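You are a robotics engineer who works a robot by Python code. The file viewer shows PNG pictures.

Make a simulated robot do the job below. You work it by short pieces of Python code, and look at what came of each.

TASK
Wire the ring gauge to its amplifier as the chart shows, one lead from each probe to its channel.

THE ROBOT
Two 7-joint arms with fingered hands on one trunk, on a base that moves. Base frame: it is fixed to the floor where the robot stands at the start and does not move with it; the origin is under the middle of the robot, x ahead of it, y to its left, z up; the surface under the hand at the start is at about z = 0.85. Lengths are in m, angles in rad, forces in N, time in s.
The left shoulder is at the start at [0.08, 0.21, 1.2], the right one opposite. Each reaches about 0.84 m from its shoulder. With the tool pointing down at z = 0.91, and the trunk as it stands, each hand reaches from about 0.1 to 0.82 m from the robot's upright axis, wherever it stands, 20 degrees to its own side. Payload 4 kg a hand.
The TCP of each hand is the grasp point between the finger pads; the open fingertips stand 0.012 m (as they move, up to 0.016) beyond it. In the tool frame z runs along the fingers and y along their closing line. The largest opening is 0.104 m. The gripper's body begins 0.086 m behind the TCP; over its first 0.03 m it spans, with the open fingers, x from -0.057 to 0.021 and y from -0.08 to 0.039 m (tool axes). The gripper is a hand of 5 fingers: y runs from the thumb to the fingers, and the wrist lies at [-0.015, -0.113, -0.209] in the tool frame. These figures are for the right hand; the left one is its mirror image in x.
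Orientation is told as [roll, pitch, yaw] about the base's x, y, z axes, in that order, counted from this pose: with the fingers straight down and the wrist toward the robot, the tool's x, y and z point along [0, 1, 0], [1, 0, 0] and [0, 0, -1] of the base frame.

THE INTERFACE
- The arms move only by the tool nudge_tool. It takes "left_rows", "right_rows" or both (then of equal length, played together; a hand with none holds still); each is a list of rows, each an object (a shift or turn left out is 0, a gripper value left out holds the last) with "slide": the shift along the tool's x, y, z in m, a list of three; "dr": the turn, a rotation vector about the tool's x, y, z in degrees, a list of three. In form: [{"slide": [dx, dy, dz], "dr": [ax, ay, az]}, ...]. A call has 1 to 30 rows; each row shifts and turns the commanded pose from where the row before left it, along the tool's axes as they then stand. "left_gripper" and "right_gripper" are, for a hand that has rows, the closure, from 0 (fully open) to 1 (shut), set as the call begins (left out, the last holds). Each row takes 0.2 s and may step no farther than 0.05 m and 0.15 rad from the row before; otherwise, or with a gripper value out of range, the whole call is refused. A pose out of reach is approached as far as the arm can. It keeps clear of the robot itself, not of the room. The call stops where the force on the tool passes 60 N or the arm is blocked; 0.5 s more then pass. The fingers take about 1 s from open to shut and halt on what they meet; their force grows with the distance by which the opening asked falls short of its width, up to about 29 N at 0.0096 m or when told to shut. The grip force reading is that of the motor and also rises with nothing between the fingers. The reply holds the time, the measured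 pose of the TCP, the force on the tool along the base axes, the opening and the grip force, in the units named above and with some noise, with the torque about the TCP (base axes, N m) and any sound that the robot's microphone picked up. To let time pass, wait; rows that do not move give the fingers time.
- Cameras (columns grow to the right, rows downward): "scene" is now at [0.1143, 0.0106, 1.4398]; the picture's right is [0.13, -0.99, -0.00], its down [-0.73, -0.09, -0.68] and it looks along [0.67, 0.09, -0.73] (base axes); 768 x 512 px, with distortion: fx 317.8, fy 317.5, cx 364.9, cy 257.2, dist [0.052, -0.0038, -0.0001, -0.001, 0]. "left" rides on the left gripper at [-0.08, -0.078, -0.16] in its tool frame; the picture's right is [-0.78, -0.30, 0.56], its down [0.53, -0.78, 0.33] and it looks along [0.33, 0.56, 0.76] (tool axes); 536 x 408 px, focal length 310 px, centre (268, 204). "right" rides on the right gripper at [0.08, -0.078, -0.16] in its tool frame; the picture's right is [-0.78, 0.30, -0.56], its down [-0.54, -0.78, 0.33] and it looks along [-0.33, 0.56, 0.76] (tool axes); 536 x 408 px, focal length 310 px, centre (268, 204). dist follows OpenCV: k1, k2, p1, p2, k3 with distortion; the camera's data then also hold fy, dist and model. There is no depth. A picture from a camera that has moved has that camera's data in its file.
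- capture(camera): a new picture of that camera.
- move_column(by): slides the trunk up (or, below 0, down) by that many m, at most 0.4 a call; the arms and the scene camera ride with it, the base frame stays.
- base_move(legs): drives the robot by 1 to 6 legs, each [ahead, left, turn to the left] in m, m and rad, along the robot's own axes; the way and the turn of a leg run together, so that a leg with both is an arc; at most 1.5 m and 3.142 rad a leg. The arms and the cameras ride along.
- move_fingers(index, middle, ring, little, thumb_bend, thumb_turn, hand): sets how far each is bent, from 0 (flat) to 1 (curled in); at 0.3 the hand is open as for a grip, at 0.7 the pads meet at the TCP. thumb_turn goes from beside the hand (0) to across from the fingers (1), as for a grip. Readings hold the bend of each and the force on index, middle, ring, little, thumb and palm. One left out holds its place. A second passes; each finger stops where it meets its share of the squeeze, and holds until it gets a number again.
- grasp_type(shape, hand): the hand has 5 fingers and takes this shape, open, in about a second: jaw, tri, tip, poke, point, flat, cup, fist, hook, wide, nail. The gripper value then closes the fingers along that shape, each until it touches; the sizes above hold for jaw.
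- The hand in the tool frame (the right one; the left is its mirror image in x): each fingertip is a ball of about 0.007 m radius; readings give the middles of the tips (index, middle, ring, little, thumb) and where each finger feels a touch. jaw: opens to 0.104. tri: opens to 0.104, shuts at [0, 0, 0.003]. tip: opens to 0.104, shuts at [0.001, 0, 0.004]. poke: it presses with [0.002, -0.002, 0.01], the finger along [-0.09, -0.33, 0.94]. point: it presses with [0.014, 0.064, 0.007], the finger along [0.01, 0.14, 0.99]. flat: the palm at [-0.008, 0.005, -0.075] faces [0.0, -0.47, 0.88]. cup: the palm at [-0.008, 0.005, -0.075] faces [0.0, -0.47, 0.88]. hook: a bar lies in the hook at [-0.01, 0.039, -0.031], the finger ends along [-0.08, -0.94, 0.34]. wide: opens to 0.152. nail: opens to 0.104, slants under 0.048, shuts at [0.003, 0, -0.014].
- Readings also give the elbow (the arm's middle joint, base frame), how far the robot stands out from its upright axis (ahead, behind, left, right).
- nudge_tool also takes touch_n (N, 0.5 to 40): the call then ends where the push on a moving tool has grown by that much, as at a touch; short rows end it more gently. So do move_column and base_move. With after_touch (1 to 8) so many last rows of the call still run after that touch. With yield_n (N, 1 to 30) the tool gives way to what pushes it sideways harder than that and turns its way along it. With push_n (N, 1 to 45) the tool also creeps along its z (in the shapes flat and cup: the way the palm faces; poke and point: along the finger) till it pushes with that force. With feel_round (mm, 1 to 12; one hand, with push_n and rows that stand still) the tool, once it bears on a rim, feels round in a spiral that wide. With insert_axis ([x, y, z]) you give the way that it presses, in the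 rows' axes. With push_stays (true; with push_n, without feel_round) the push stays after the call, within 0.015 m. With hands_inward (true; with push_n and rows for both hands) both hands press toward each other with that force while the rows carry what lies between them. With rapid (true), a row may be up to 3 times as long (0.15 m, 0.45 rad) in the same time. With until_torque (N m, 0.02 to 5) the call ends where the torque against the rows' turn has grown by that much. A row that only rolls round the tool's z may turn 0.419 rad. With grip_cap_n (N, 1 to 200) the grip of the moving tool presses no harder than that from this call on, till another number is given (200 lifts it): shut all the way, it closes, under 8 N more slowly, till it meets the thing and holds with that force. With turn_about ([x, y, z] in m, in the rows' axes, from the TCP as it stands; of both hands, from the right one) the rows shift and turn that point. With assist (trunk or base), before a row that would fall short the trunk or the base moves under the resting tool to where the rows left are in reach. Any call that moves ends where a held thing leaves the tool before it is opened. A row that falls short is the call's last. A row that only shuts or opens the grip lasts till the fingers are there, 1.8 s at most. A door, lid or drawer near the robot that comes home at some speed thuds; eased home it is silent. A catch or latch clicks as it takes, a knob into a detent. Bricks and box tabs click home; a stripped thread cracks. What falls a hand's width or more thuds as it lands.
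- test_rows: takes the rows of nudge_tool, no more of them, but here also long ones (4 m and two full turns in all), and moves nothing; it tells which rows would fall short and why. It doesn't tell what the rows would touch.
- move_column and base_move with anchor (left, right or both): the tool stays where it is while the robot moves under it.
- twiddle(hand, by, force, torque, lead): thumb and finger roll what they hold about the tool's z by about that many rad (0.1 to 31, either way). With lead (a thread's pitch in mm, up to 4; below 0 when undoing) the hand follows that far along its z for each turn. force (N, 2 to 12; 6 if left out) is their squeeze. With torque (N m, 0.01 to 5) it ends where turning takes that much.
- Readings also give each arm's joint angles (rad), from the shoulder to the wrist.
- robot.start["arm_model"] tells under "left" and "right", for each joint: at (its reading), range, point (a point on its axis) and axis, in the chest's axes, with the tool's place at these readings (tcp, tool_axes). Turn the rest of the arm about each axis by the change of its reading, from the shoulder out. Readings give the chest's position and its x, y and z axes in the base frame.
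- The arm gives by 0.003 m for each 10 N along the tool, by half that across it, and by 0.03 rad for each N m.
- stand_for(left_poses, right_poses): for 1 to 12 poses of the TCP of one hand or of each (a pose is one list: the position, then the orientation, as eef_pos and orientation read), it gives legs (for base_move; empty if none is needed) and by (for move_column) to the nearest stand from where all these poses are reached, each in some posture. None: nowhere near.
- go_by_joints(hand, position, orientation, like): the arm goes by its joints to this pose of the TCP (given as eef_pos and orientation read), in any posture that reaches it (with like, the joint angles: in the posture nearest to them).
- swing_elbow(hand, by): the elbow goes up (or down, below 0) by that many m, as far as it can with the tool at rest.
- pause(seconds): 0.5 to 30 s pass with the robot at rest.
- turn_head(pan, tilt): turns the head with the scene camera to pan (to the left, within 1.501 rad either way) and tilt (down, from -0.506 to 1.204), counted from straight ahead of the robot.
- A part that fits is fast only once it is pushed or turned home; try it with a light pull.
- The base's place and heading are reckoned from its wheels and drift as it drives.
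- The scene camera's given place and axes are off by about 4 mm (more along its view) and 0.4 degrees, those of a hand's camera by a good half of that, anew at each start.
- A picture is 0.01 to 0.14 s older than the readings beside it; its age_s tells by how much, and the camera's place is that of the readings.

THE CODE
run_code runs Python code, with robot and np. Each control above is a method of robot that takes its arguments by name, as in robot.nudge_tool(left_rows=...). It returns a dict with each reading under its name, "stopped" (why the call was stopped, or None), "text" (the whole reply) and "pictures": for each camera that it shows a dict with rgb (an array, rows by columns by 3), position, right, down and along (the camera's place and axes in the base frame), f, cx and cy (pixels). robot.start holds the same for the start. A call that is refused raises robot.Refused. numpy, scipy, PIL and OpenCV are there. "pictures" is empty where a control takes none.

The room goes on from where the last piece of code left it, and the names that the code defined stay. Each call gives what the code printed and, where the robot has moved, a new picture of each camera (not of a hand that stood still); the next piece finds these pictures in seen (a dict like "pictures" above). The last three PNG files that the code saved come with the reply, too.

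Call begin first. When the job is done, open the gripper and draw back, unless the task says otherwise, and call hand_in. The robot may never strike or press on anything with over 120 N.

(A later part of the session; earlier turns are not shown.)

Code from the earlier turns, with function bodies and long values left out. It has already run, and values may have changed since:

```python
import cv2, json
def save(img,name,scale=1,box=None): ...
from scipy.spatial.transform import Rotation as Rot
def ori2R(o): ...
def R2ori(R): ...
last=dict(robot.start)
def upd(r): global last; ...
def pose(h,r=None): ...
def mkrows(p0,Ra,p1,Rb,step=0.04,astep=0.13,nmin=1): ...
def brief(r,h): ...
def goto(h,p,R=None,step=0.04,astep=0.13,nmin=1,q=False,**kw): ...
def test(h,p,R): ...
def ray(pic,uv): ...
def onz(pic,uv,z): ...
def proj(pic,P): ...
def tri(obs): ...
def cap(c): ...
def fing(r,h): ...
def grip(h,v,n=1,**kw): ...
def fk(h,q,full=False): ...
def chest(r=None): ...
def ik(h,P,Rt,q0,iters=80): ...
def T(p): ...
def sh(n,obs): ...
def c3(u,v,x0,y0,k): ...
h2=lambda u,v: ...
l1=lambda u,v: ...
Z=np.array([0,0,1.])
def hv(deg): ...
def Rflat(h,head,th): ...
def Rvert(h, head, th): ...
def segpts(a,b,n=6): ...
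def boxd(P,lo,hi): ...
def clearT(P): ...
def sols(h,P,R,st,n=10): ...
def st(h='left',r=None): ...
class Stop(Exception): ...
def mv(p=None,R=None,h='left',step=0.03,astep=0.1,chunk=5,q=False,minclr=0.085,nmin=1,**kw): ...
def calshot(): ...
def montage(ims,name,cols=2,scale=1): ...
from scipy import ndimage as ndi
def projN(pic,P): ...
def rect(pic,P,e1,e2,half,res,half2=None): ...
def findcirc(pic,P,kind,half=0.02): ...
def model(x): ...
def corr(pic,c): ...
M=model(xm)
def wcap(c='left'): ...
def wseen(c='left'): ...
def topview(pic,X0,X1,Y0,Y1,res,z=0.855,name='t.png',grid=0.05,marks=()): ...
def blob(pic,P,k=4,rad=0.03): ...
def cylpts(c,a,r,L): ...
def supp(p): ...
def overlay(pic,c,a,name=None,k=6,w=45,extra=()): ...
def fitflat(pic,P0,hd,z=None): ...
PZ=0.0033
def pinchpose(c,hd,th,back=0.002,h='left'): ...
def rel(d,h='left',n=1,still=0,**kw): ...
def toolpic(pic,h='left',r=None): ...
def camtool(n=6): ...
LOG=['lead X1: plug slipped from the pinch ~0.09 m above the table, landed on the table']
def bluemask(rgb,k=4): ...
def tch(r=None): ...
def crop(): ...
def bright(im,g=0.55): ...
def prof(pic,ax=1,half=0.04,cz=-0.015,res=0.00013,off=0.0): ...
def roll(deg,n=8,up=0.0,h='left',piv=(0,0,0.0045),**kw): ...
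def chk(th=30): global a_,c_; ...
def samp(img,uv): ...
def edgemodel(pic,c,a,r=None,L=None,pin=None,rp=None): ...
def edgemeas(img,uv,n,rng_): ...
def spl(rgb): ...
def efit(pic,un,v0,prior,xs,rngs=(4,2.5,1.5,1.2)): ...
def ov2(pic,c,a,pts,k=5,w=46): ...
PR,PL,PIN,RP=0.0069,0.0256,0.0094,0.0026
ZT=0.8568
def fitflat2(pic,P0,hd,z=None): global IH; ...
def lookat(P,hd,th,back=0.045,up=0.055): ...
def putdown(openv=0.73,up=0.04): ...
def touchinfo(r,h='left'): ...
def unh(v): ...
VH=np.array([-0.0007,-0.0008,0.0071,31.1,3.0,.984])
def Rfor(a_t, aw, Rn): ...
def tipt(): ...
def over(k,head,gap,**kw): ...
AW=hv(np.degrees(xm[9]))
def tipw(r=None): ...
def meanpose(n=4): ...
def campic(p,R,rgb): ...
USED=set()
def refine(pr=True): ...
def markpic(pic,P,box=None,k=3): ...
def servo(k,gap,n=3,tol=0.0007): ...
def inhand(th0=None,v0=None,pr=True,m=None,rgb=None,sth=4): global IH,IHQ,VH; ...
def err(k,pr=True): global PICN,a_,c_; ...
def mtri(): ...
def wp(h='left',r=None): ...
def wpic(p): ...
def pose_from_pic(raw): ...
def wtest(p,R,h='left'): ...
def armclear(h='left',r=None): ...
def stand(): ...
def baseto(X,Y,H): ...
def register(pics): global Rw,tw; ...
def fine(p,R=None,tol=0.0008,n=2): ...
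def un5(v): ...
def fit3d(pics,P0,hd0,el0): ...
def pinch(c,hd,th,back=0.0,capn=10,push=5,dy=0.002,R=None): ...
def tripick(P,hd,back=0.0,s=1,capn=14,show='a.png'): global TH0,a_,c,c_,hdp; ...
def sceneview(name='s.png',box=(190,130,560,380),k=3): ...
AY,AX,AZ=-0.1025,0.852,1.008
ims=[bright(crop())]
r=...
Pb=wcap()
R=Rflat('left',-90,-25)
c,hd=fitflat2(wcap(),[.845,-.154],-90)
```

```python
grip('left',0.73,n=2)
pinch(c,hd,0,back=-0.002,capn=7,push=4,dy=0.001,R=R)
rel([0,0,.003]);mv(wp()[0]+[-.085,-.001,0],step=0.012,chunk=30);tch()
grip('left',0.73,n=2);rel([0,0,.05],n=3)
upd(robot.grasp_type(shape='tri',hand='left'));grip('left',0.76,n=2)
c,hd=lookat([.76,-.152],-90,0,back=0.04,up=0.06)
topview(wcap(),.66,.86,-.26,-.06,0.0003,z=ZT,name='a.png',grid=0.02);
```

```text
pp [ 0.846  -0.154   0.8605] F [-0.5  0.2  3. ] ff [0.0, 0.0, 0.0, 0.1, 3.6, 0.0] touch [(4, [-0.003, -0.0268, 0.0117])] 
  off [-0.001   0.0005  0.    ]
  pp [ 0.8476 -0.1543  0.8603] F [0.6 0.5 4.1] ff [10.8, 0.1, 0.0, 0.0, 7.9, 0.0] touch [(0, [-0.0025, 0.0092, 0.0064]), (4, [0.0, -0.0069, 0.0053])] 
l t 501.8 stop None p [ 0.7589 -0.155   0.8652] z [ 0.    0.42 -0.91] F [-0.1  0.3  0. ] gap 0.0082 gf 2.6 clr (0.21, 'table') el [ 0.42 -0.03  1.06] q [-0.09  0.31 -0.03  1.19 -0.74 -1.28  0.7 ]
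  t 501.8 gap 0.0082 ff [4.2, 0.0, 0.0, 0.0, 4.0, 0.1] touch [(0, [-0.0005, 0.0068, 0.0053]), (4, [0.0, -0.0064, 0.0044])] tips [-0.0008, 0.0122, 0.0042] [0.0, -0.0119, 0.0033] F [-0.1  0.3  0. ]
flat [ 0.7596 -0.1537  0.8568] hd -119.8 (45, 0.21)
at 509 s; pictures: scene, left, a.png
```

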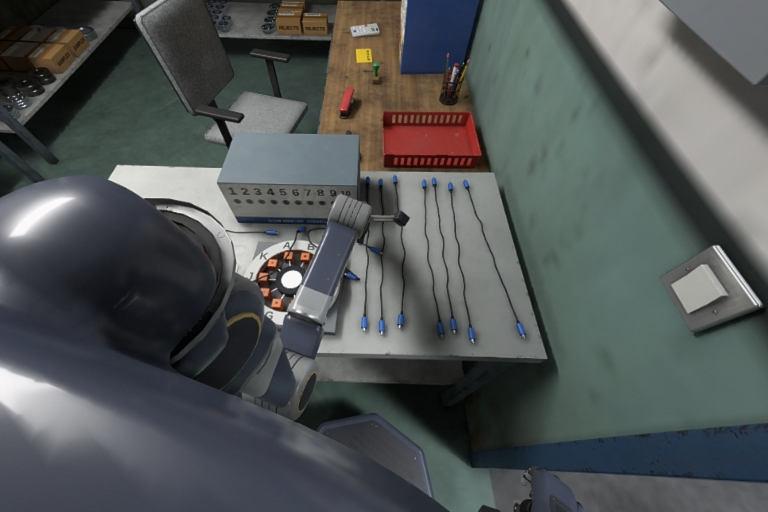

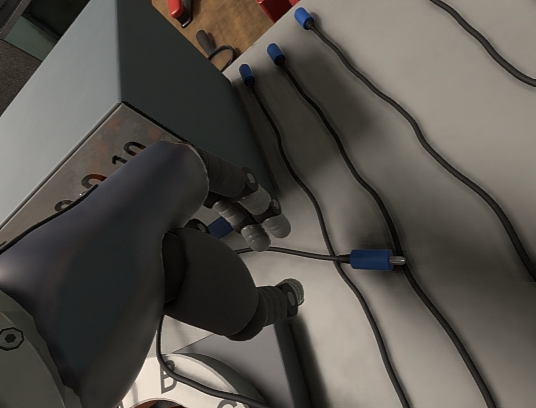

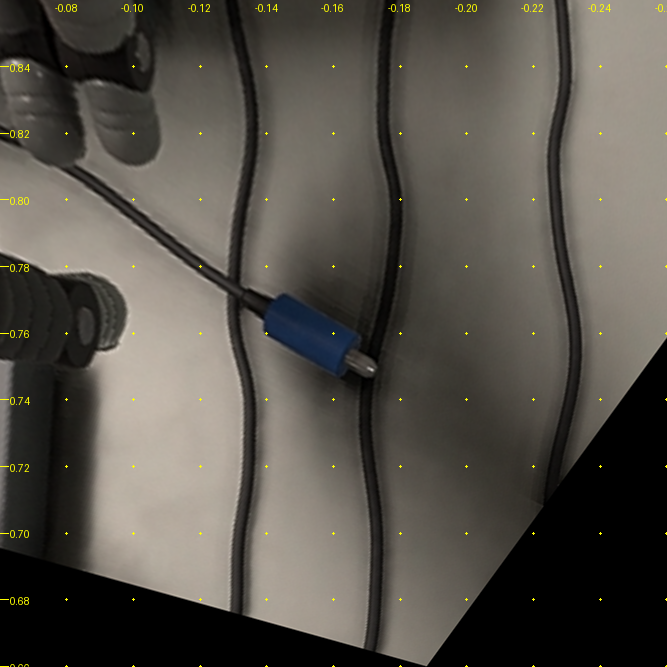

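```python
R=Rflat('left',-101,0)
pinch(c,-101,0,back=0.0005,R=R,dy=0.001)
r=rel([0,0,.014],n=3,still=1);tch()
for capn in (16,24): r=grip('left',1.0,n=4,grip_cap_n=capn);tch()
TH0=0.01;c_,a_=inhand(m=mtri());save(IH,'a.png')
```

```text
pp [ 0.7608 -0.1532  0.8575] F [-0.4 -0.4  3. ] ff [1.8, 1.2, 0.0, 0.1, 0.8, 0.0] touch [(0, [-0.01, 0.0196, 0.0121]), (1, [0.0128, 0.0166, 0.0116]), (4, [-0.0025, -0.0232, 0.0117])] 
  off [0.0001 0.0007 0.    ]
  pp [ 0.7606 -0.1529  0.8579] F [-0.   0.1  5.5] ff [5.7, 3.5, 0.0, 0.1, 8.3, 0.0] touch [(0, [-0.0064, 0.005, 0.0071]), (1, [0.009, 0.0069, 0.0038]), (4, [-0.0007, -0.0098, 0.0049])] 
  t 515.9 gap 0.0067 ff [5.4, 4.0, 0.1, 0.1, 9.4, 0.0] touch [(0, [-0.0063, 0.0036, 0.0045]), (1, [0.0096, 0.0066, 0.0039]), (4, [0.0004, -0.0085, 0.004])] tips [-0.0075, 0.0083, 0.0054] [-0.0001, -0.0149, 0.0026] F [0.5 0.1 0.2]
  t 516.8 gap 0.0059 ff [8.4, 7.2, 0.0, 0.0, 15.6, 0.1] touch [(0, [-0.0083, 0.0025, 0.0054]), (1, [0.0096, 0.0056, 0.0039]), (4, [-0.0002, -0.0107, 0.0045])] tips [-0.0108, 0.007, 0.0038] [0.0001, -0.0144, 0.0026] F [-0.  -0.  -0.5]
  t 518.2 gap 0.0 ff [0.0, 0.1, 0.0, 0.0, 8.4, 0.0] touch [(4, [-0.0008, -0.0012, 0.0069])] tips [-0.0098, 0.0047, 0.0055] [0.0004, -0.0033, 0.0014] F [ 0.1 -0.3 -0.1]
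inhand c [-0.0021 -0.0146  0.0137] th -0.5 ay 39.1 k 0.882 ahead -0.0077 lat [-0.0085 -0.0104  0.0091] (16, 0.26) tip [-0.0194 -0.0006  0.0135]
at 518 s; pictures: scene, left, a.png
```

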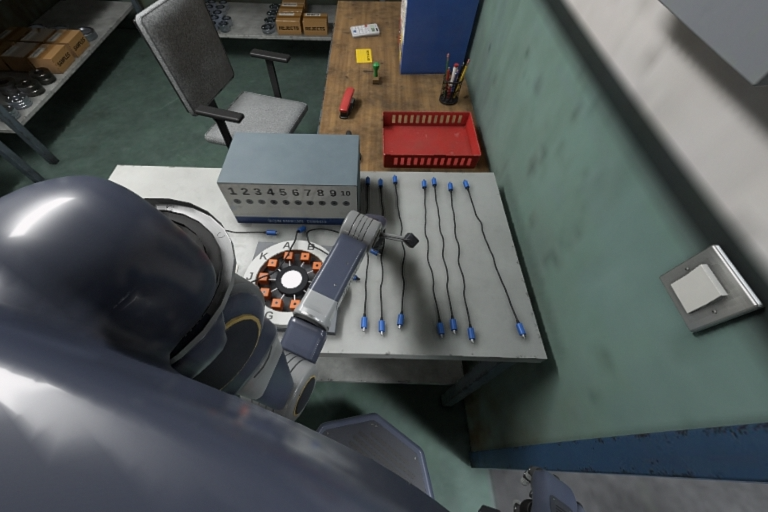

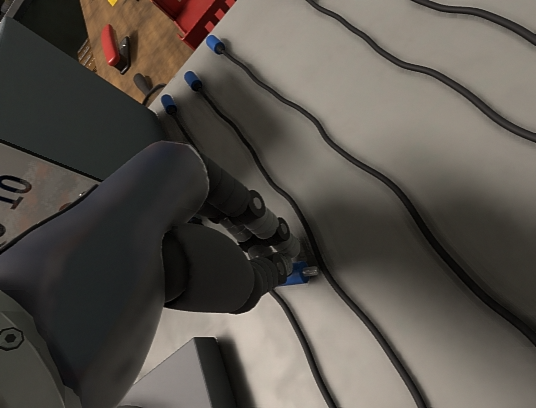

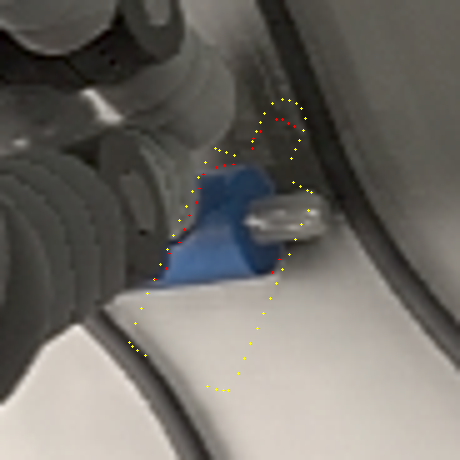

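```python
grip('left',0.75,grip_cap_n=8);rel([0,0,.04],n=2)
upd(robot.grasp_type(shape='tip',hand='left'));grip('left',0.77,n=2)
c,hd=lookat([.76,-.153],-120,8,back=0.04,up=0.06);im0=IH
pinch(c,hd,8,back=0.002,capn=8,push=4,dy=0.001)
r=rel([0,0,.014],n=3,still=2);tch();TH0=8;c_,a_=inhand();montage([im0,IH],'a.png',2,0.8)
```

```text
flat [ 0.7464 -0.1419  0.8568] hd -141.3 (46, 0.15)
  pp [ 0.7493 -0.1433  0.8614] F [0.  0.5 3.4] ff [0.1, 0.1, 0.0, 0.0, 0.0, 0.0] touch [] 
  off [ 0.0009 -0.0019  0.    ]
  pp [ 0.7484 -0.1434  0.8627] F [-0.3  0.8  4.4] ff [8.5, 0.0, 0.1, 0.0, 8.3, 0.1] touch [(0, [-0.0013, 0.0053, 0.0065]), (4, [0.0008, -0.0065, 0.0058])] 
  t 533.8 gap 0.0003 ff [0.1, 0.1, 0.1, 0.1, 0.0, 0.1] touch [] tips [-0.0009, 0.0053, 0.0042] [0.0001, -0.0052, 0.0029] F [-0.2  0.  -0.1]
inhand c [-0.004  -0.0058  0.0096] th 1.1 ay -1.5 k 0.920 ahead 0.0041 lat [ 0.0002 -0.006   0.0028] (29, 0.14) tip [-0.0262 -0.0064  0.01  ]
at 534 s; pictures: scene, left, a.png
```

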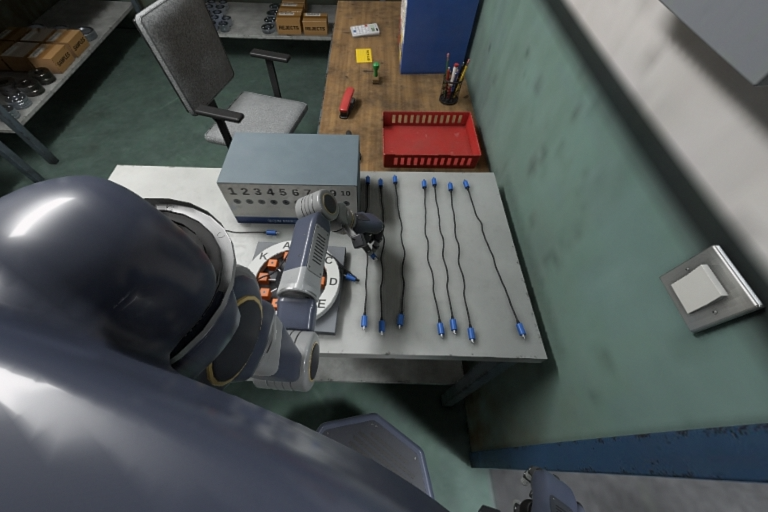

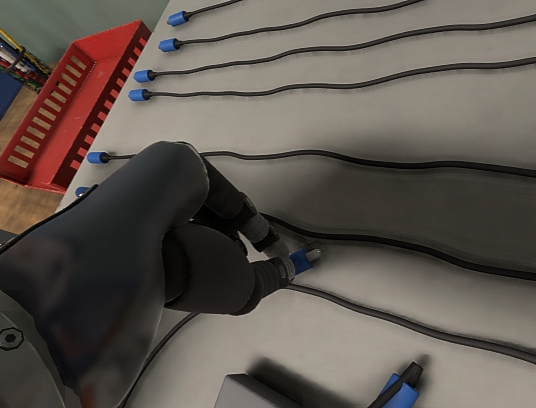

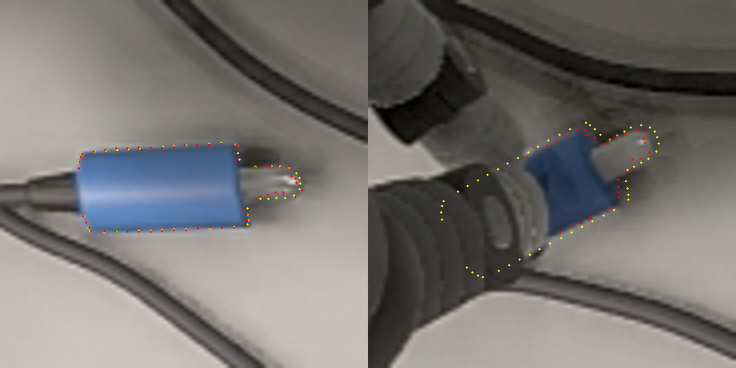

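```python
HANDPOLY=np.array([(0,240),(95,180),(150,138),(200,138),(255,170),(300,225),(312,300),(300,325),(245,352),(170,335),(125,408),(0,408)],np.int32)
HM=cv2.fillPoly(np.zeros((408,536),np.uint8),[HANDPOLY],1)
def cablemap(pic,c,half=0.055,res=0.0005):
    im,G=rect(pic,[c[0],c[1],0.8535],(0,-1,0),(-1,0,0),half,res)
    uv=projN(pic,G);ok=(uv[...,0]>0)&(uv[...,0]<535)&(uv[...,1]>0)&(uv[...,1]<407)
    hm=HM[np.clip(uv[...,1].astype(int),0,407),np.clip(uv[...,0].astype(int),0,535)]>0
    g=im.astype(np.float32).mean(2);bg=cv2.morphologyEx(g,cv2.MORPH_CLOSE,cv2.getStructuringElement(cv2.MORPH_ELLIPSE,(19,19)))
    bl=ndi.binary_dilation(bluemask(im,1),iterations=3)
    dark=(g<0.55*bg)&ok&~hm&~bl
    dark=ndi.binary_opening(dark,iterations=1)
    return im,G,dark,hm|~ok
def nails(shape,g):
    # landing places of the nails (along the pin, across) for a closure g
    gap=(1-g)*0.104;yi=gap/2+0.0075;yt=-(gap/2+0.0105)
    return [(0,yi),(0,yt)] if shape=='tip' else [(0.009,yi),(-0.009,yi),(0,yt)]
def plan_land(pic,c,hd,shape,s=1,back=0.0,dhs=(0,-8,8,-16,16),gs=(0.76,0.80,0.72,0.68,0.63,0.58),name='b.png'):
    im,G,dark,unk=cablemap(pic,c);res=0.0005;n=im.shape[0]//2
    D=ndi.distance_transform_edt(~dark)*res;best=None
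    for dh in dhs:
        h=hd+dh;a=hv(h);yv=np.cross(Z,a)*s
        for g in gs:
            if g>0.78 and abs(dh)>8: continue
            P=np.array([c-a*back+a*(x*s+t)+yv*(y+u) for x,y in nails(shape,g) for t in (-.006,-.003,0,.003,.006) for u in (-.002,.002)])
            ii=np.clip(((c[0]-P[:,0])/res+n).astype(int),0,2*n);jj=np.clip(((c[1]-P[:,1])/res+n).astype(int),0,2*n)
            cl=D[ii,jj].min();sc=min(cl,0.006)-abs(dh)*0.00012-abs(g-0.76)*0.012
            if best is None or sc>best[0]: best=(sc,cl,h,g,ii,jj)
    o=bright(im,0.7);o[dark]=(o[dark]*0.5+[120,0,0]).astype(np.uint8);o[unk]=o[unk]//2;o[best[4],best[5]]=(0,255,0)
    global LAND;LAND=cv2.resize(o,(460,460),interpolation=cv2.INTER_NEAREST)
    print('land: clear %.1f mm heading %.1f closure %.2f'%(best[1]*1000,best[2],best[3]))
    return best[2],best[3],best[1]
def look(P,hd,th=5,s=1,back=0.055,up=0.075):
    global PL_
    R=Rflat('left',hd if s>0 else hd+180,th);i=hv(hd if s>0 else hd+180)
    mv(np.array([P[0],P[1],ZT])-i*back+Z*up+R[:,1]*0.005,R,q=True)
    PL_=wcap();return fitflat2(PL_,P,hd)
grip('left',0.76);rel([0,0,.05],n=2)
c,hd=look([.748,-.143],-135);im0=IH
h,g,cl=plan_land(PL_,c,hd,'tip',back=0.002);montage([im0,LAND],'a.png')
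```

```text
flat [ 0.7462 -0.1429  0.8568] hd -142.1 (50, 0.11)
land: clear 3.6 mm heading -150.1 closure 0.76
at 537 s; pictures: scene, left, a.png
```

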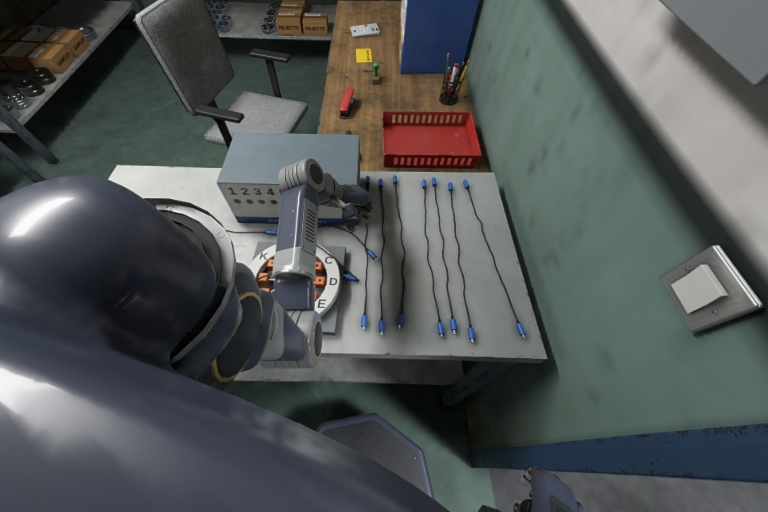

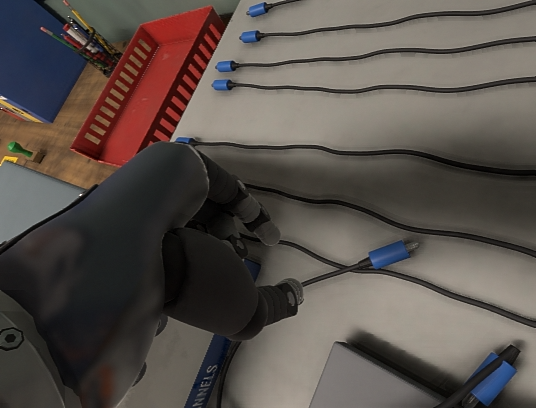

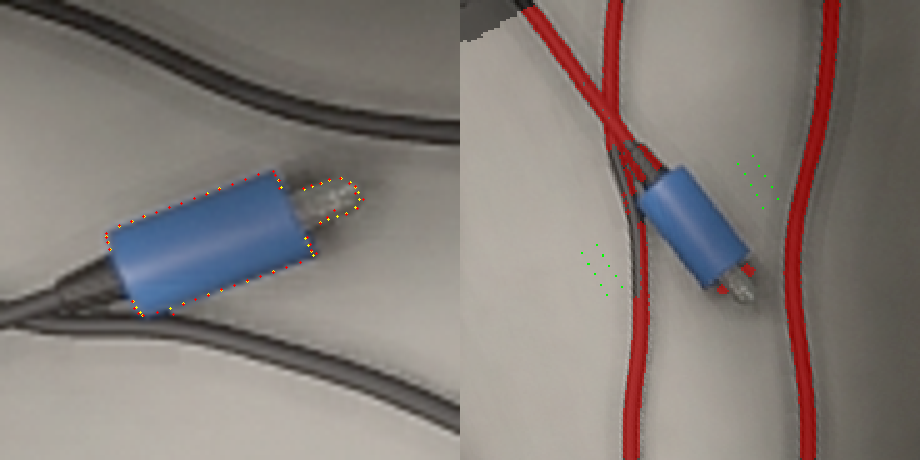

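```python
HS=np.array([(-.004,.028,-.012,.009),(-.006,.036,-.036,.010),(-.008,.028,-.07,.014),(.009,0,-.029,.008),(.009,.026,-.029,.009),(.027,0,-.038,.008),(.027,.022,-.035,.009),(.027,.027,-.07,.013),(.042,-.002,-.048,.008),(.045,.017,-.046,.009),(.045,.022,-.075,.013),
(0,-.035,-.018,.010),(0,-.04,-.05,.016),(0,-.035,-.085,.022),(0,-.01,-.10,.024),(.035,-.01,-.10,.023),(.015,-.05,-.13,.035),(.015,-.08,-.17,.04),(.015,-.113,-.209,.05),(-.085,-.087,-.172,.03)])
HN=['iDIP','iPIP','iMCP','mDIP','mPIP','rDIP','rPIP','rMCP','lDIP','lPIP','lMCP','tIP','tMP','tCMC','palm','palm2','heel','heel2','wrist','cam']
def handclear(p,R):
    P=np.array(p)+HS[:,:3]@R.T;d={}
    d['amp']=boxd(P,[.852,-.1025,.85],[1.03,.245,1.008])
    d['plate']=boxd(P,[.53,-.072,.85],[.772,.172,.87])
    rr=np.hypot(P[:,0]-.648,P[:,1]-.054);d['ring']=np.hypot(np.maximum(0,rr-.113),np.maximum(0,P[:,2]-.896))
    d['table']=boxd(P,[.477,-.53,.8],[1.07,.75,.85]);d['wall']=P[:,1]+.555
    ch=np.array([[.53+.135*u,0,.85+.26*u] for u in np.linspace(0,1,27)]);Pc=P.copy();Pc[:,1]=0
    d['chart']=np.hypot(np.linalg.norm(Pc[:,None]-ch[None],axis=2).min(1),np.maximum(0,.2-P[:,1]))
    for k in USED:
        aw=-Z if isinstance(k,str) else AW
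        t=np.clip((P-M[k])@-aw,0,.03);d['plug%s'%k]=np.linalg.norm(P-(M[k]-t[:,None]*aw),axis=1)-.007
    o=sorted([(round(float((v-HS[:,3]).min()),4),k,HN[(v-HS[:,3]).argmin()]) for k,v in d.items()]);return o
if 'mv0' not in globals(): mv0=mv
def mv(p=None,R=None,h='left',force=False,**kw):
    if h=='left' and not force:
        p0,Ra=wp();p1=p0 if p is None else np.array(p,float);Rb=Ra if R is None else R
        rv=Rot.from_matrix(Ra.T@Rb).as_rotvec();c0=handclear(p0,Ra)[0][0]
        for t in np.linspace(0,1,11)[1:]:
            o=handclear(p0+(p1-p0)*t,Ra@Rot.from_rotvec(rv*t).as_matrix())[0]
            if o[0]<min(0.001,c0-0.001): raise Stop('hand would meet %s at t=%.1f'%(o,t))
    return mv0(p,R,h=h,**kw)
def pinch(c,hd,th,back=0.0,capn=10,push=5,dy=0.001,R=None,zmax=0.8612):
    p,R0_=pinchpose(c,hd,th,back=back)
    if R is None: R=R0_
    else: p=c-hv(hd)*back-R[:,2]*PZ
    p=p+R[:,1]*dy
    mv(p+[0,0,.025],R,q=True);mv(p+[0,0,.010],R,q=True);fine(p+[0,0,.010],R)
    r=rel([0,0,-.015],n=6,touch_n=2.0)
    e=(wp()[0]-p);e[2]=0
    ax=(R.T@-Z).tolist()
    r=upd(robot.nudge_tool(left_rows=[{}]*3,push_n=push,insert_axis=ax));touchinfo(r);print('  off',e)
    r=grip('left',1.0,n=3,grip_cap_n=capn,push_n=push,insert_axis=ax);touchinfo(r)
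    zz=(wp()[0]+wp()[1][:,2]*PZ)[2]
    if zz>zmax: raise Stop('pinch too high %.4f'%zz)
    return r
grip('left',0.73,n=2)
print(handclear(*pinchpose(c,-152,8))[:3])
pinch(c,-152,8,back=0.002,capn=8,push=4)
r=rel([0,0,.014],n=3,still=2);tch();TH0=8;c_,a_=inhand();save(IH,'a.png')
```

```text
[(0.0135, 'table', 'iDIP'), (0.0285, 'plate', 'tIP'), (0.0425, 'amp', 'lMCP')]
  pp [ 0.7482 -0.1425  0.8591] F [0.2 0.3 2.9] ff [0.0, 0.0, 0.0, 0.0, 4.8, 0.0] touch [(4, [0.0046, -0.0238, 0.0109])] 
  off [-0.0002 -0.      0.    ]
  pp [ 0.7482 -0.1428  0.8593] F [-0.5  0.9  3.6] ff [8.0, 0.0, 0.0, 0.0, 8.5, 0.0] touch [(0, [-0.0009, 0.006, 0.004]), (4, [0.0011, -0.0098, 0.0054])] 
  t 546.3 gap 0.0071 ff [7.9, 0.1, 0.0, 0.1, 7.6, 0.1] touch [(0, [-0.0007, 0.0058, 0.0039]), (4, [0.0001, -0.0082, 0.0049])] tips [-0.0015, 0.0111, 0.0036] [0.0, -0.0129, 0.0031] F [-0.4 -0.1 -0.3]
inhand c [-0.0007 -0.0015  0.007 ] th 10.2 ay -1.8 k 0.992 ahead 0.0004 lat [ 0.0001 -0.0009  0.0004] (42, 0.23) tip [-0.0226 -0.0022  0.0109]
at 546 s; pictures: scene, left, a.png
```

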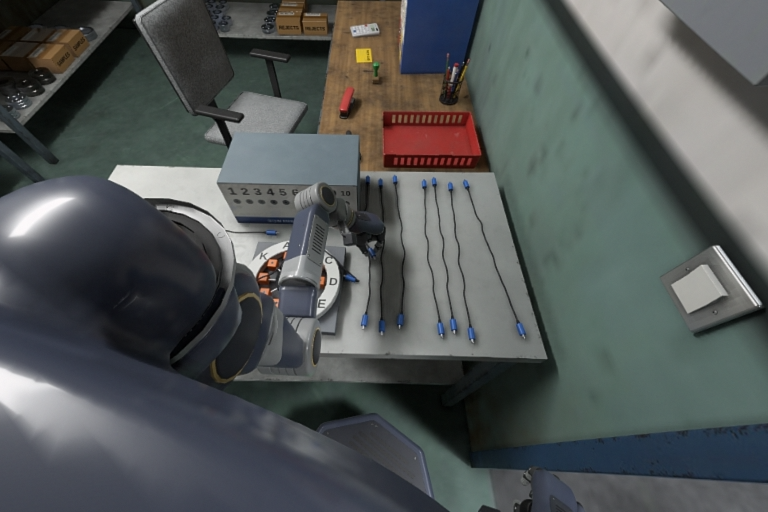

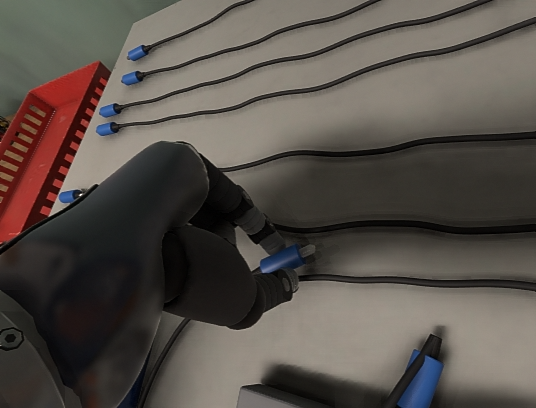

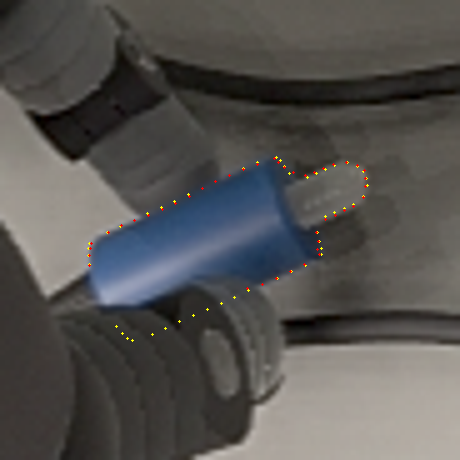

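```python
def Rseat(th,dl): return Rot.from_euler('y',-np.radians(dl)).as_matrix()@Rflat('left',-90,th)
def tosat(th=10,dl=11,Y=-0.06,hgt=0.012):
    R=Rseat(th,dl);return np.array([AX+0.005,Y,AZ+PR+hgt])-R@c_,R
mv([.745,-.15,.93],Rflat('left',-130,8),step=0.02,q=True)
mv([.79,-.10,1.04],Rseat(10,11),step=0.025,q=True)
p,R=tosat();mv(p+[0,0,.01],R,step=0.02,q=True);mv(p,R,q=True);fine(p,R);tch();c_,a_=inhand(v0=VH);ims=[IH]
p,R=tosat(hgt=0.006);mv(p,R,q=True,force=True);fine(p,R)
r=rel([0,0,-.014],n=7,touch_n=1.5);touchinfo(r);print('plug',wp()[0]+wp()[1]@c_)
r=grip('left',1.0,n=3,grip_cap_n=4);touchinfo(r);c_,a_=inhand(v0=VH);ims.append(IH)
ax=(wp()[1].T@-Z).tolist()
r=upd(robot.nudge_tool(left_rows=[{}]*6,push_n=7,insert_axis=ax));touchinfo(r);tch();c_,a_=inhand(v0=VH);ims.append(IH)
montage(ims,'a.png',3)
```

```text
t 554.0 gap 0.0071 ff [7.9, 0.0, 0.0, 0.1, 7.6, 0.0] touch [(0, [-0.0014, 0.0063, 0.0045]), (4, [0.0, -0.0068, 0.0056])] tips [-0.0015, 0.0111, 0.0036] [0.0, -0.0129, 0.0031] F [-0.4  0.3 -0.4]
inhand c [-0.0008 -0.0018  0.0071] th 8.2 ay -2.4 k 1.007 ahead 0.0005 lat [ 0.0001 -0.0011  0.0005] (39, 0.18) tip [-0.0228 -0.0027  0.0103]
  pp [ 0.8577 -0.0604  1.0194] F [ 0.  -0.8  1.2] ff [8.2, 0.0, 0.0, 0.0, 7.9, 0.0] touch [(0, [-0.001, 0.0061, 0.0038]), (4, [0.0, -0.0069, 0.0054])] stopped in row 6 (left hand): the force on the tool changed by as much as was asked; the c
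plug [ 0.8567 -0.0619  1.0156]
  pp [ 0.8567 -0.061   1.019 ] F [-0.1 -0.1  0.3] ff [4.6, 0.0, 0.1, 0.1, 4.6, 0.1] touch [(0, [-0.0011, 0.0065, 0.0052]), (4, [0.0004, -0.0078, 0.0052])] 
inhand c [-0.001  -0.0017  0.0071] th 7.2 ay -2.7 k 1.004 ahead 0.0006 lat [ 0.0001 -0.0011  0.0005] (42, 0.09) tip [-0.023  -0.0027  0.0098]
  pp [ 0.8573 -0.0597  1.0174] F [0.1 0.6 4.8] ff [6.9, 0.0, 0.0, 0.0, 5.4, 0.0] touch [(0, [-0.0006, 0.0068, 0.0046]), (4, [0.0005, -0.007, 0.0037])] 
  t 559.6 gap 0.0067 ff [6.9, 0.0, 0.0, 0.0, 5.4, 0.0] touch [(0, [-0.0006, 0.0068, 0.0046]), (4, [0.0005, -0.007, 0.0037])] tips [-0.0013, 0.0116, 0.0045] [-0.0001, -0.0111, 0.0032] F [0.1 0.6 4.8]
inhand c [-0.0004 -0.0002  0.0074] th 9.3 ay -1.7 k 1.014 ahead 0.0001 lat [ 0.0001 -0.0008  0.0003] (41, 0.12) tip [-0.0223 -0.0009  0.011 ]
at 560 s; pictures: scene, left, a.png
```

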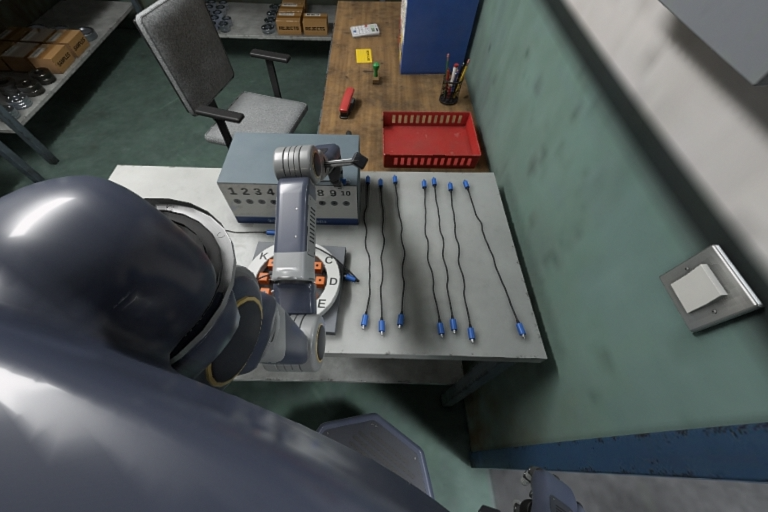

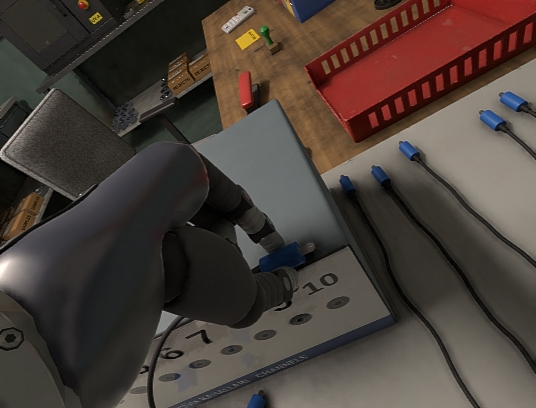

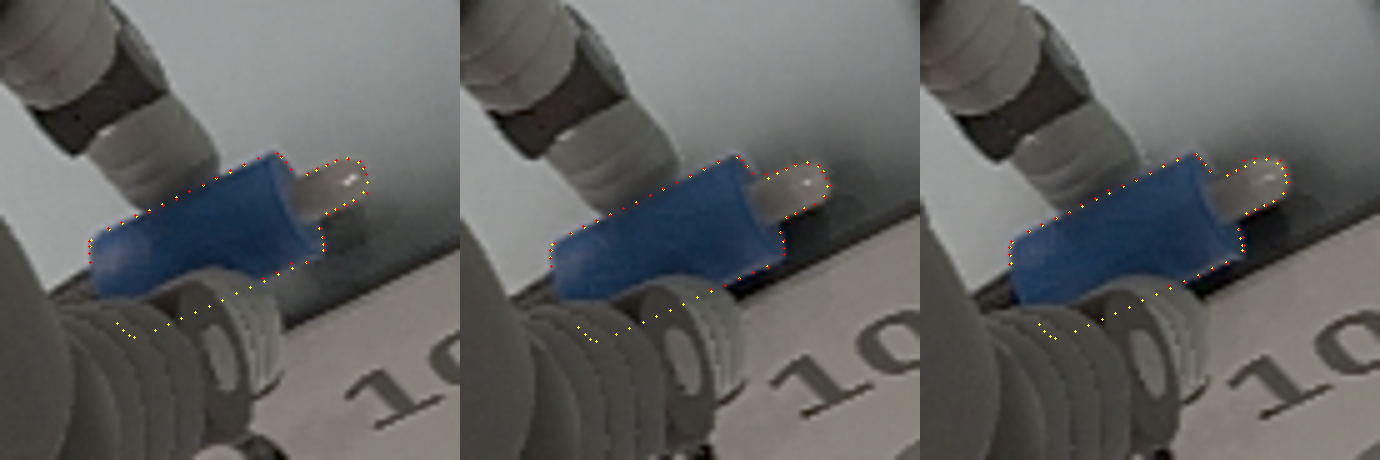

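```python
ims=[]
def seatinfo():
    p,R=wp();print('   TCP z %.4f  plug n-depth %.4f'%(p[2],(p[2]-(AZ+.0007+PR))));tch();ims.append(bright(crop()))
for i in range(3):
    r=upd(robot.nudge_tool(left_rows=[{}]*4,push_n=8,insert_axis=ax));seatinfo()
montage(ims,'a.png',3,4)
```

```text
TCP z 1.0198  plug n-depth 0.0042
  t 560.7 gap 0.0071 ff [7.3, 0.0, 0.0, 0.1, 5.0, 0.0] touch [(0, [0.0, 0.008, 0.0059]), (4, [0.0001, -0.0058, 0.0025])] tips [-0.0013, 0.0116, 0.0045] [-0.0001, -0.0111, 0.0032] F [0.5 0.6 6.5]
   TCP z 1.0196  plug n-depth 0.0040
  t 561.7 gap 0.0074 ff [9.9, 0.1, 0.1, 0.0, 4.8, 0.0] touch [(0, [0.0018, 0.0101, 0.0066]), (4, [0.0006, -0.0067, 0.0032])] tips [-0.0013, 0.0116, 0.0045] [-0.0001, -0.0111, 0.0032] F [ 0.4 -0.1  7. ]
   TCP z 1.0196  plug n-depth 0.0040
  t 562.8 gap 0.0074 ff [10.0, 0.0, 0.0, 0.1, 4.8, 0.1] touch [(0, [0.0025, 0.0093, 0.0078]), (4, [0.0, -0.0068, 0.0032])] tips [-0.0013, 0.0116, 0.0045] [-0.0001, -0.0111, 0.0032] F [ 0.3 -0.7  8.1]
at 563 s; pictures: scene, a.png
```

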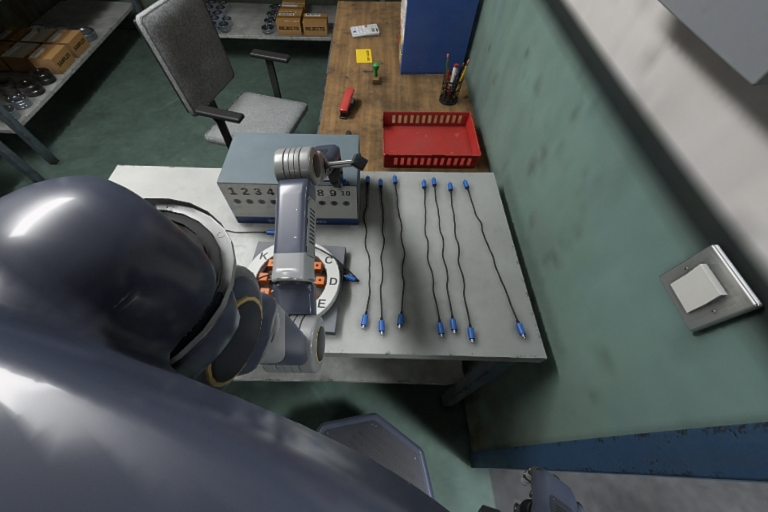

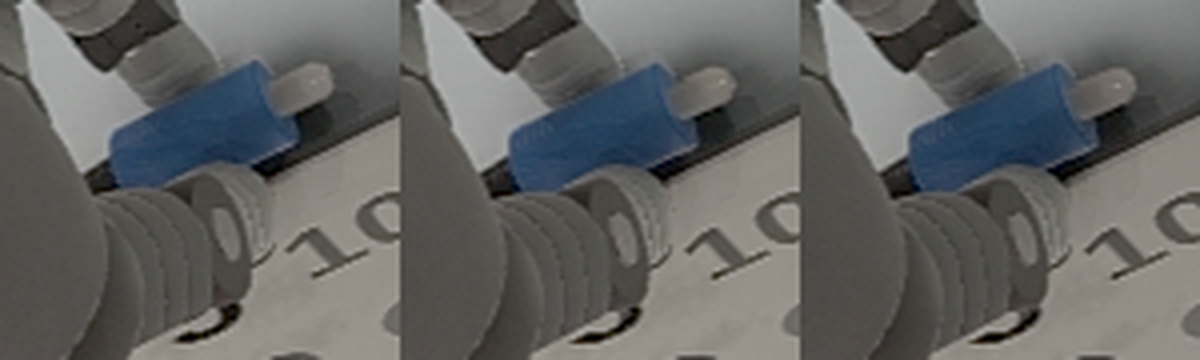

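```python
def mtip():
    t=np.array(last['left_fingertips']);return (t[0]+t[4])/2+[0,0.0003,0.0004]
r=grip('left',1.0,n=2,grip_cap_n=8)
r=rel([0,0,.008],n=2);r=rel([0.02,0.01,0],n=2,still=1);tch();ims=[]
TH0=9;c_,a_=inhand(v0=VH,m=mtip());ims.append(IH)
for capn in (14,22):
    r=grip('left',1.0,n=4,grip_cap_n=capn);r=upd(robot.pause(seconds=3));tch();c_,a_=inhand(v0=VH,m=mtip());ims.append(IH)
r=grip('left',1.0,n=4,grip_cap_n=12);tch()
montage(ims,'a.png',3)
```

```text
t 565.4 gap 0.0079 ff [2.7, 0.1, 0.1, 0.1, 15.0, 0.0] touch [(0, [-0.0045, -0.0004, 0.0018]), (4, [0.0012, -0.0222, 0.0113])] tips [-0.0032, 0.0048, 0.0019] [-0.0031, -0.0204, 0.0051] F [-9.8 -3.   5.7]
inhand c [-0.0027 -0.005   0.0027] th 19.7 ay 1.6 k 0.987 ahead -0.0007 lat [-0.0003  0.0025 -0.0009] (10, 0.09) tip [-0.0236 -0.0044  0.0102]
  t 569.5 gap 0.0056 ff [8.6, 0.1, 0.0, 0.0, 22.0, 0.0] touch [(0, [-0.0021, -0.0014, 0.0033]), (4, [0.0, -0.0205, 0.009])] tips [-0.0025, 0.0027, 0.0022] [-0.0034, -0.0201, 0.0053] F [-11.1  -2.5   4.9]
inhand c [-0.0062 -0.0064  0.0038] th 9.2 ay -4.8 k 0.856 ahead 0.0030 lat [-0.0003  0.0022 -0.0008] (22, 0.38) tip [-0.028  -0.0083  0.0074]
  t 573.4 gap 0.0048 ff [16.5, 0.0, 0.1, 0.1, 29.8, 0.0] touch [(0, [-0.0027, -0.0012, 0.002]), (4, [-0.001, -0.0175, 0.0076])] tips [-0.003, 0.0032, 0.0019] [-0.0046, -0.0198, 0.0047] F [-11.4  -2.3   4.3]
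inhand c [-0.0039 -0.009   0.0042] th 7.8 ay 5.5 k 1.007 ahead 0.0001 lat [-0.     -0.001   0.0004] (41, 0.23) tip [-0.0258 -0.0069  0.0071]
  t 574.5 gap 0.0057 ff [7.4, 0.1, 0.1, 0.0, 20.8, 0.0] touch [(0, [-0.0027, -0.0016, 0.003]), (4, [-0.0013, -0.0206, 0.0084])] tips [-0.0035, 0.0039, 0.0024] [-0.0046, -0.0198, 0.0047] F [-11.   -2.2   4.4]
at 575 s; pictures: scene, left, a.png
```

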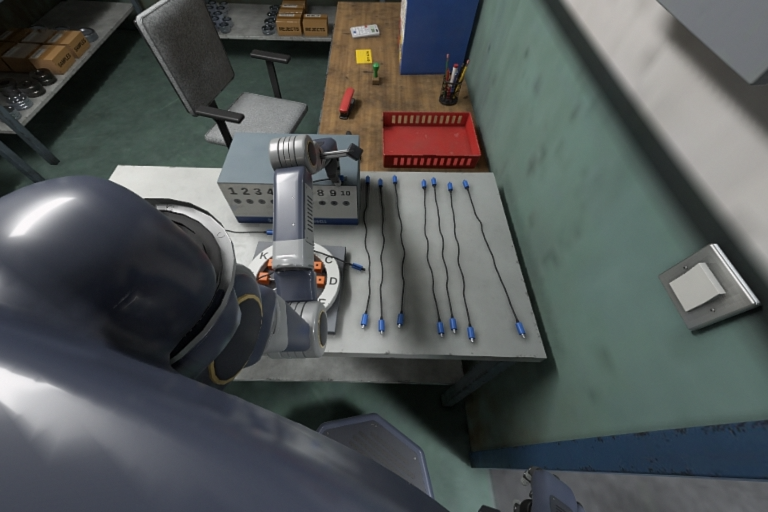

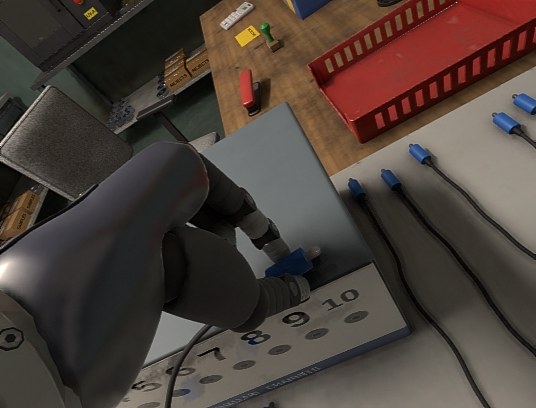

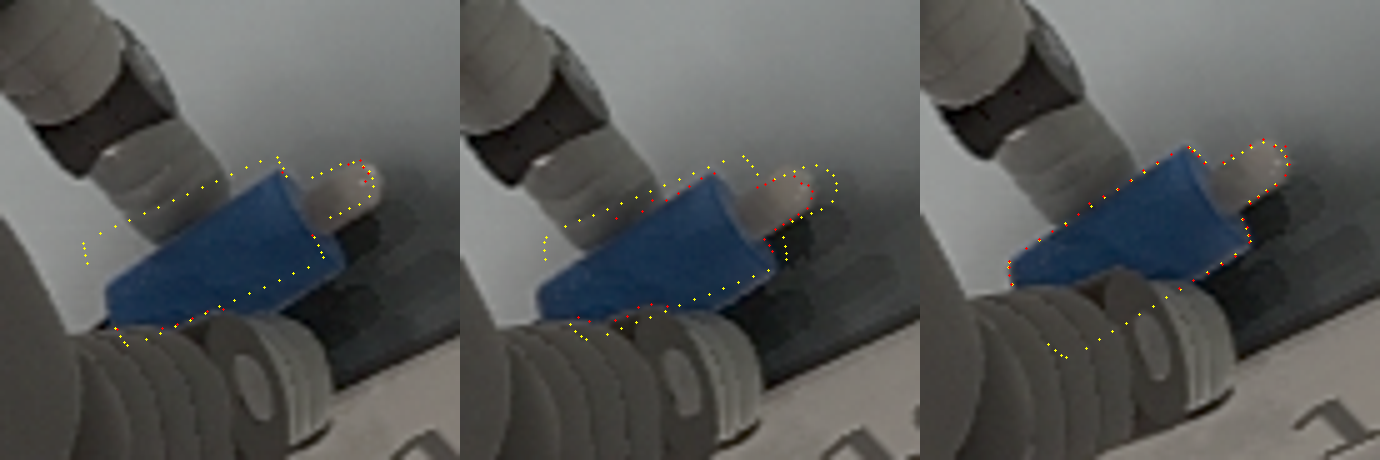

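```python
LOG.append('thumb caught on the amplifier top edge with ~11 N')
r=rel([-.012,-0.003,0.003],n=3,still=1);tch()
r=rel([0,0,.010],n=2,still=2);tch();st()
c_,a_=inhand(m=mtip());ims=[IH]
r=upd(robot.pause(seconds=3));tch();c_,a_=inhand(v0=VH,m=mtip());ims.append(IH)
montage(ims,'a.png',2,0.8)
p,R,pic=refine()
```

```text
t 575.8 gap 0.0084 ff [5.9, 0.0, 0.1, 0.0, 6.1, 0.0] touch [(0, [-0.0011, 0.0055, 0.003]), (4, [-0.0024, -0.0088, 0.0036])] tips [-0.0004, 0.0085, 0.0038] [-0.0023, -0.0145, 0.0027] F [-0.2 -0.7 -0.5]
  t 576.9 gap 0.0086 ff [6.2, 0.0, 0.0, 0.0, 6.2, 0.0] touch [(0, [-0.0013, 0.005, 0.003]), (4, [-0.0025, -0.009, 0.0023])] tips [-0.0004, 0.0085, 0.0038] [-0.0023, -0.0145, 0.0027] F [-0.5 -0.1 -0. ]
l t 576.9 stop None p [ 0.8655 -0.0506  1.0348] z [ 0.19 -0.17 -0.97] F [ 0.  -0.4 -0.5] gap 0.0086 gf 5.3 clr (0.219, 'table') el [ 0.45 -0.02  1.07] q [ 0.35  0.39  0.26  1.64  0.08 -1.18  0.  ]
inhand c [-0.0023 -0.0028  0.0039] th 7.0 ay 3.9 k 0.995 ahead 0.0010 lat [-0.     -0.0002  0.0001] (42, 0.11) tip [-0.0243 -0.0013  0.0066]
  t 579.9 gap 0.0072 ff [6.0, 0.0, 0.0, 0.0, 6.0, 0.0] touch [(0, [-0.0018, 0.004, 0.0026]), (4, [-0.002, -0.0105, 0.0028])] tips [-0.0017, 0.0087, 0.0038] [-0.0025, -0.0147, 0.0032] F [-0.1  0.  -0.1]
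inhand c [-0.0026 -0.0035  0.0043] th 8.6 ay 2.5 k 0.998 ahead 0.0005 lat [ 0.     -0.0008  0.0004] (40, 0.14) tip [-0.0245 -0.0025  0.0076]
refine [6, 7, 8, 9, 10] [ 0.0003 -0.0019 -0.0005 -0.0011 -0.0002  0.0007] res 0.07
at 580 s; pictures: scene, left, a.png
```

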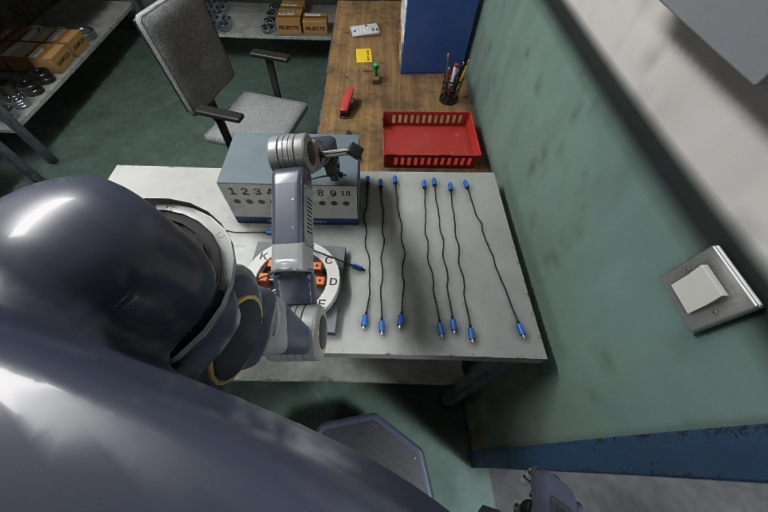

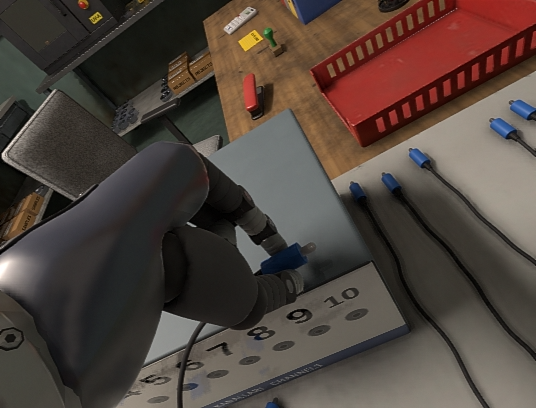

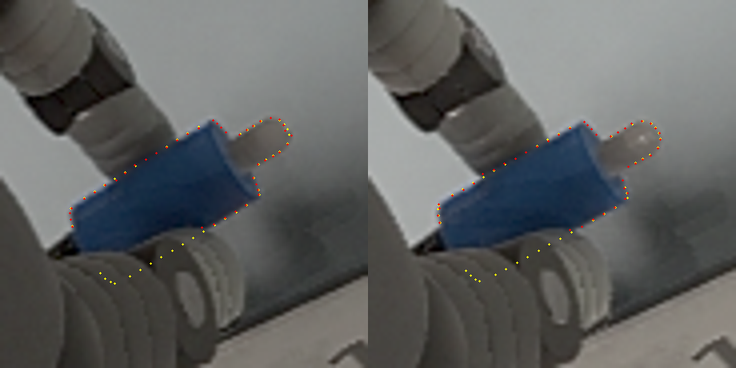

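```python
def err(k,pr=True,fit=True):
    global c_,a_,PICN
    p,R,pic=refine(pr=False)
    if fit: c_,a_=inhand(None,VH,pr=False,rgb=pic['rgb'],m=mtip())
    e=p+R@tipt()-M[k]
    if pr: print('  tip-hole mm',np.round(e*1000,1),'axis',np.round(R@a_,3),'th %.1f ay %.1f'%(VH[3],VH[4]),IHQ,'by readings',np.round((tipw()-M[k])*1000,1))
    PICN=pic
    return e
TH0=8
mv([.80,-.06,1.04],Rflat('left',-70,8),step=0.025,q=True)
p,R=over(10,0,0.035);print(handclear(*over(10,0,-0.0094))[:3],wtest(p,R))
mv(p+[0,0,.02],R,step=0.025,q=True);mv(p,R);tch()
err(10)
p,R=over(10,0,0.02);mv(p,R,q=True);fine(p,R);err(10)
save(markpic(PICN,[M[k] for k in range(1,11)],k=4),'a.png')
```

```text
[(0.0043, 'amp', 'iDIP'), (0.0999, 'ring', 'lPIP'), (0.102, 'table', 'iDIP')] every row is in reach
l t 586.5 stop None p [ 0.788  -0.07    0.9475] z [ 0.15 -0.01 -0.99] F [-0.4 -0.7  0.2] gap 0.0071 gf 5.3 clr (0.195, 'amp') el [ 0.47 -0.07  1.08] q [-0.05  0.53  0.28  1.24 -0.81 -1.79  1.82]
  t 586.5 gap 0.0071 ff [6.0, 0.0, 0.0, 0.0, 6.0, 0.1] touch [(0, [-0.0023, 0.0036, 0.0033]), (4, [-0.0012, -0.0101, 0.0025])] tips [-0.0017, 0.0087, 0.0038] [-0.0009, -0.015, 0.0044] F [-0.4 -0.7  0.2]
  tip-hole mm [-38.2   2.3  -0.2] axis [ 0.999 -0.046  0.012] th 8.0 ay 0.0 (39, 0.09) by readings [-38.1  -0.2  -1.3]
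  tip-hole mm [-20.8  -1.1  -0. ] axis [ 1.    -0.016  0.008] th 7.7 ay -0.4 (35, 0.12) by readings [-19.8  -2.   -1.9]
at 589 s; pictures: scene, left, a.png
```

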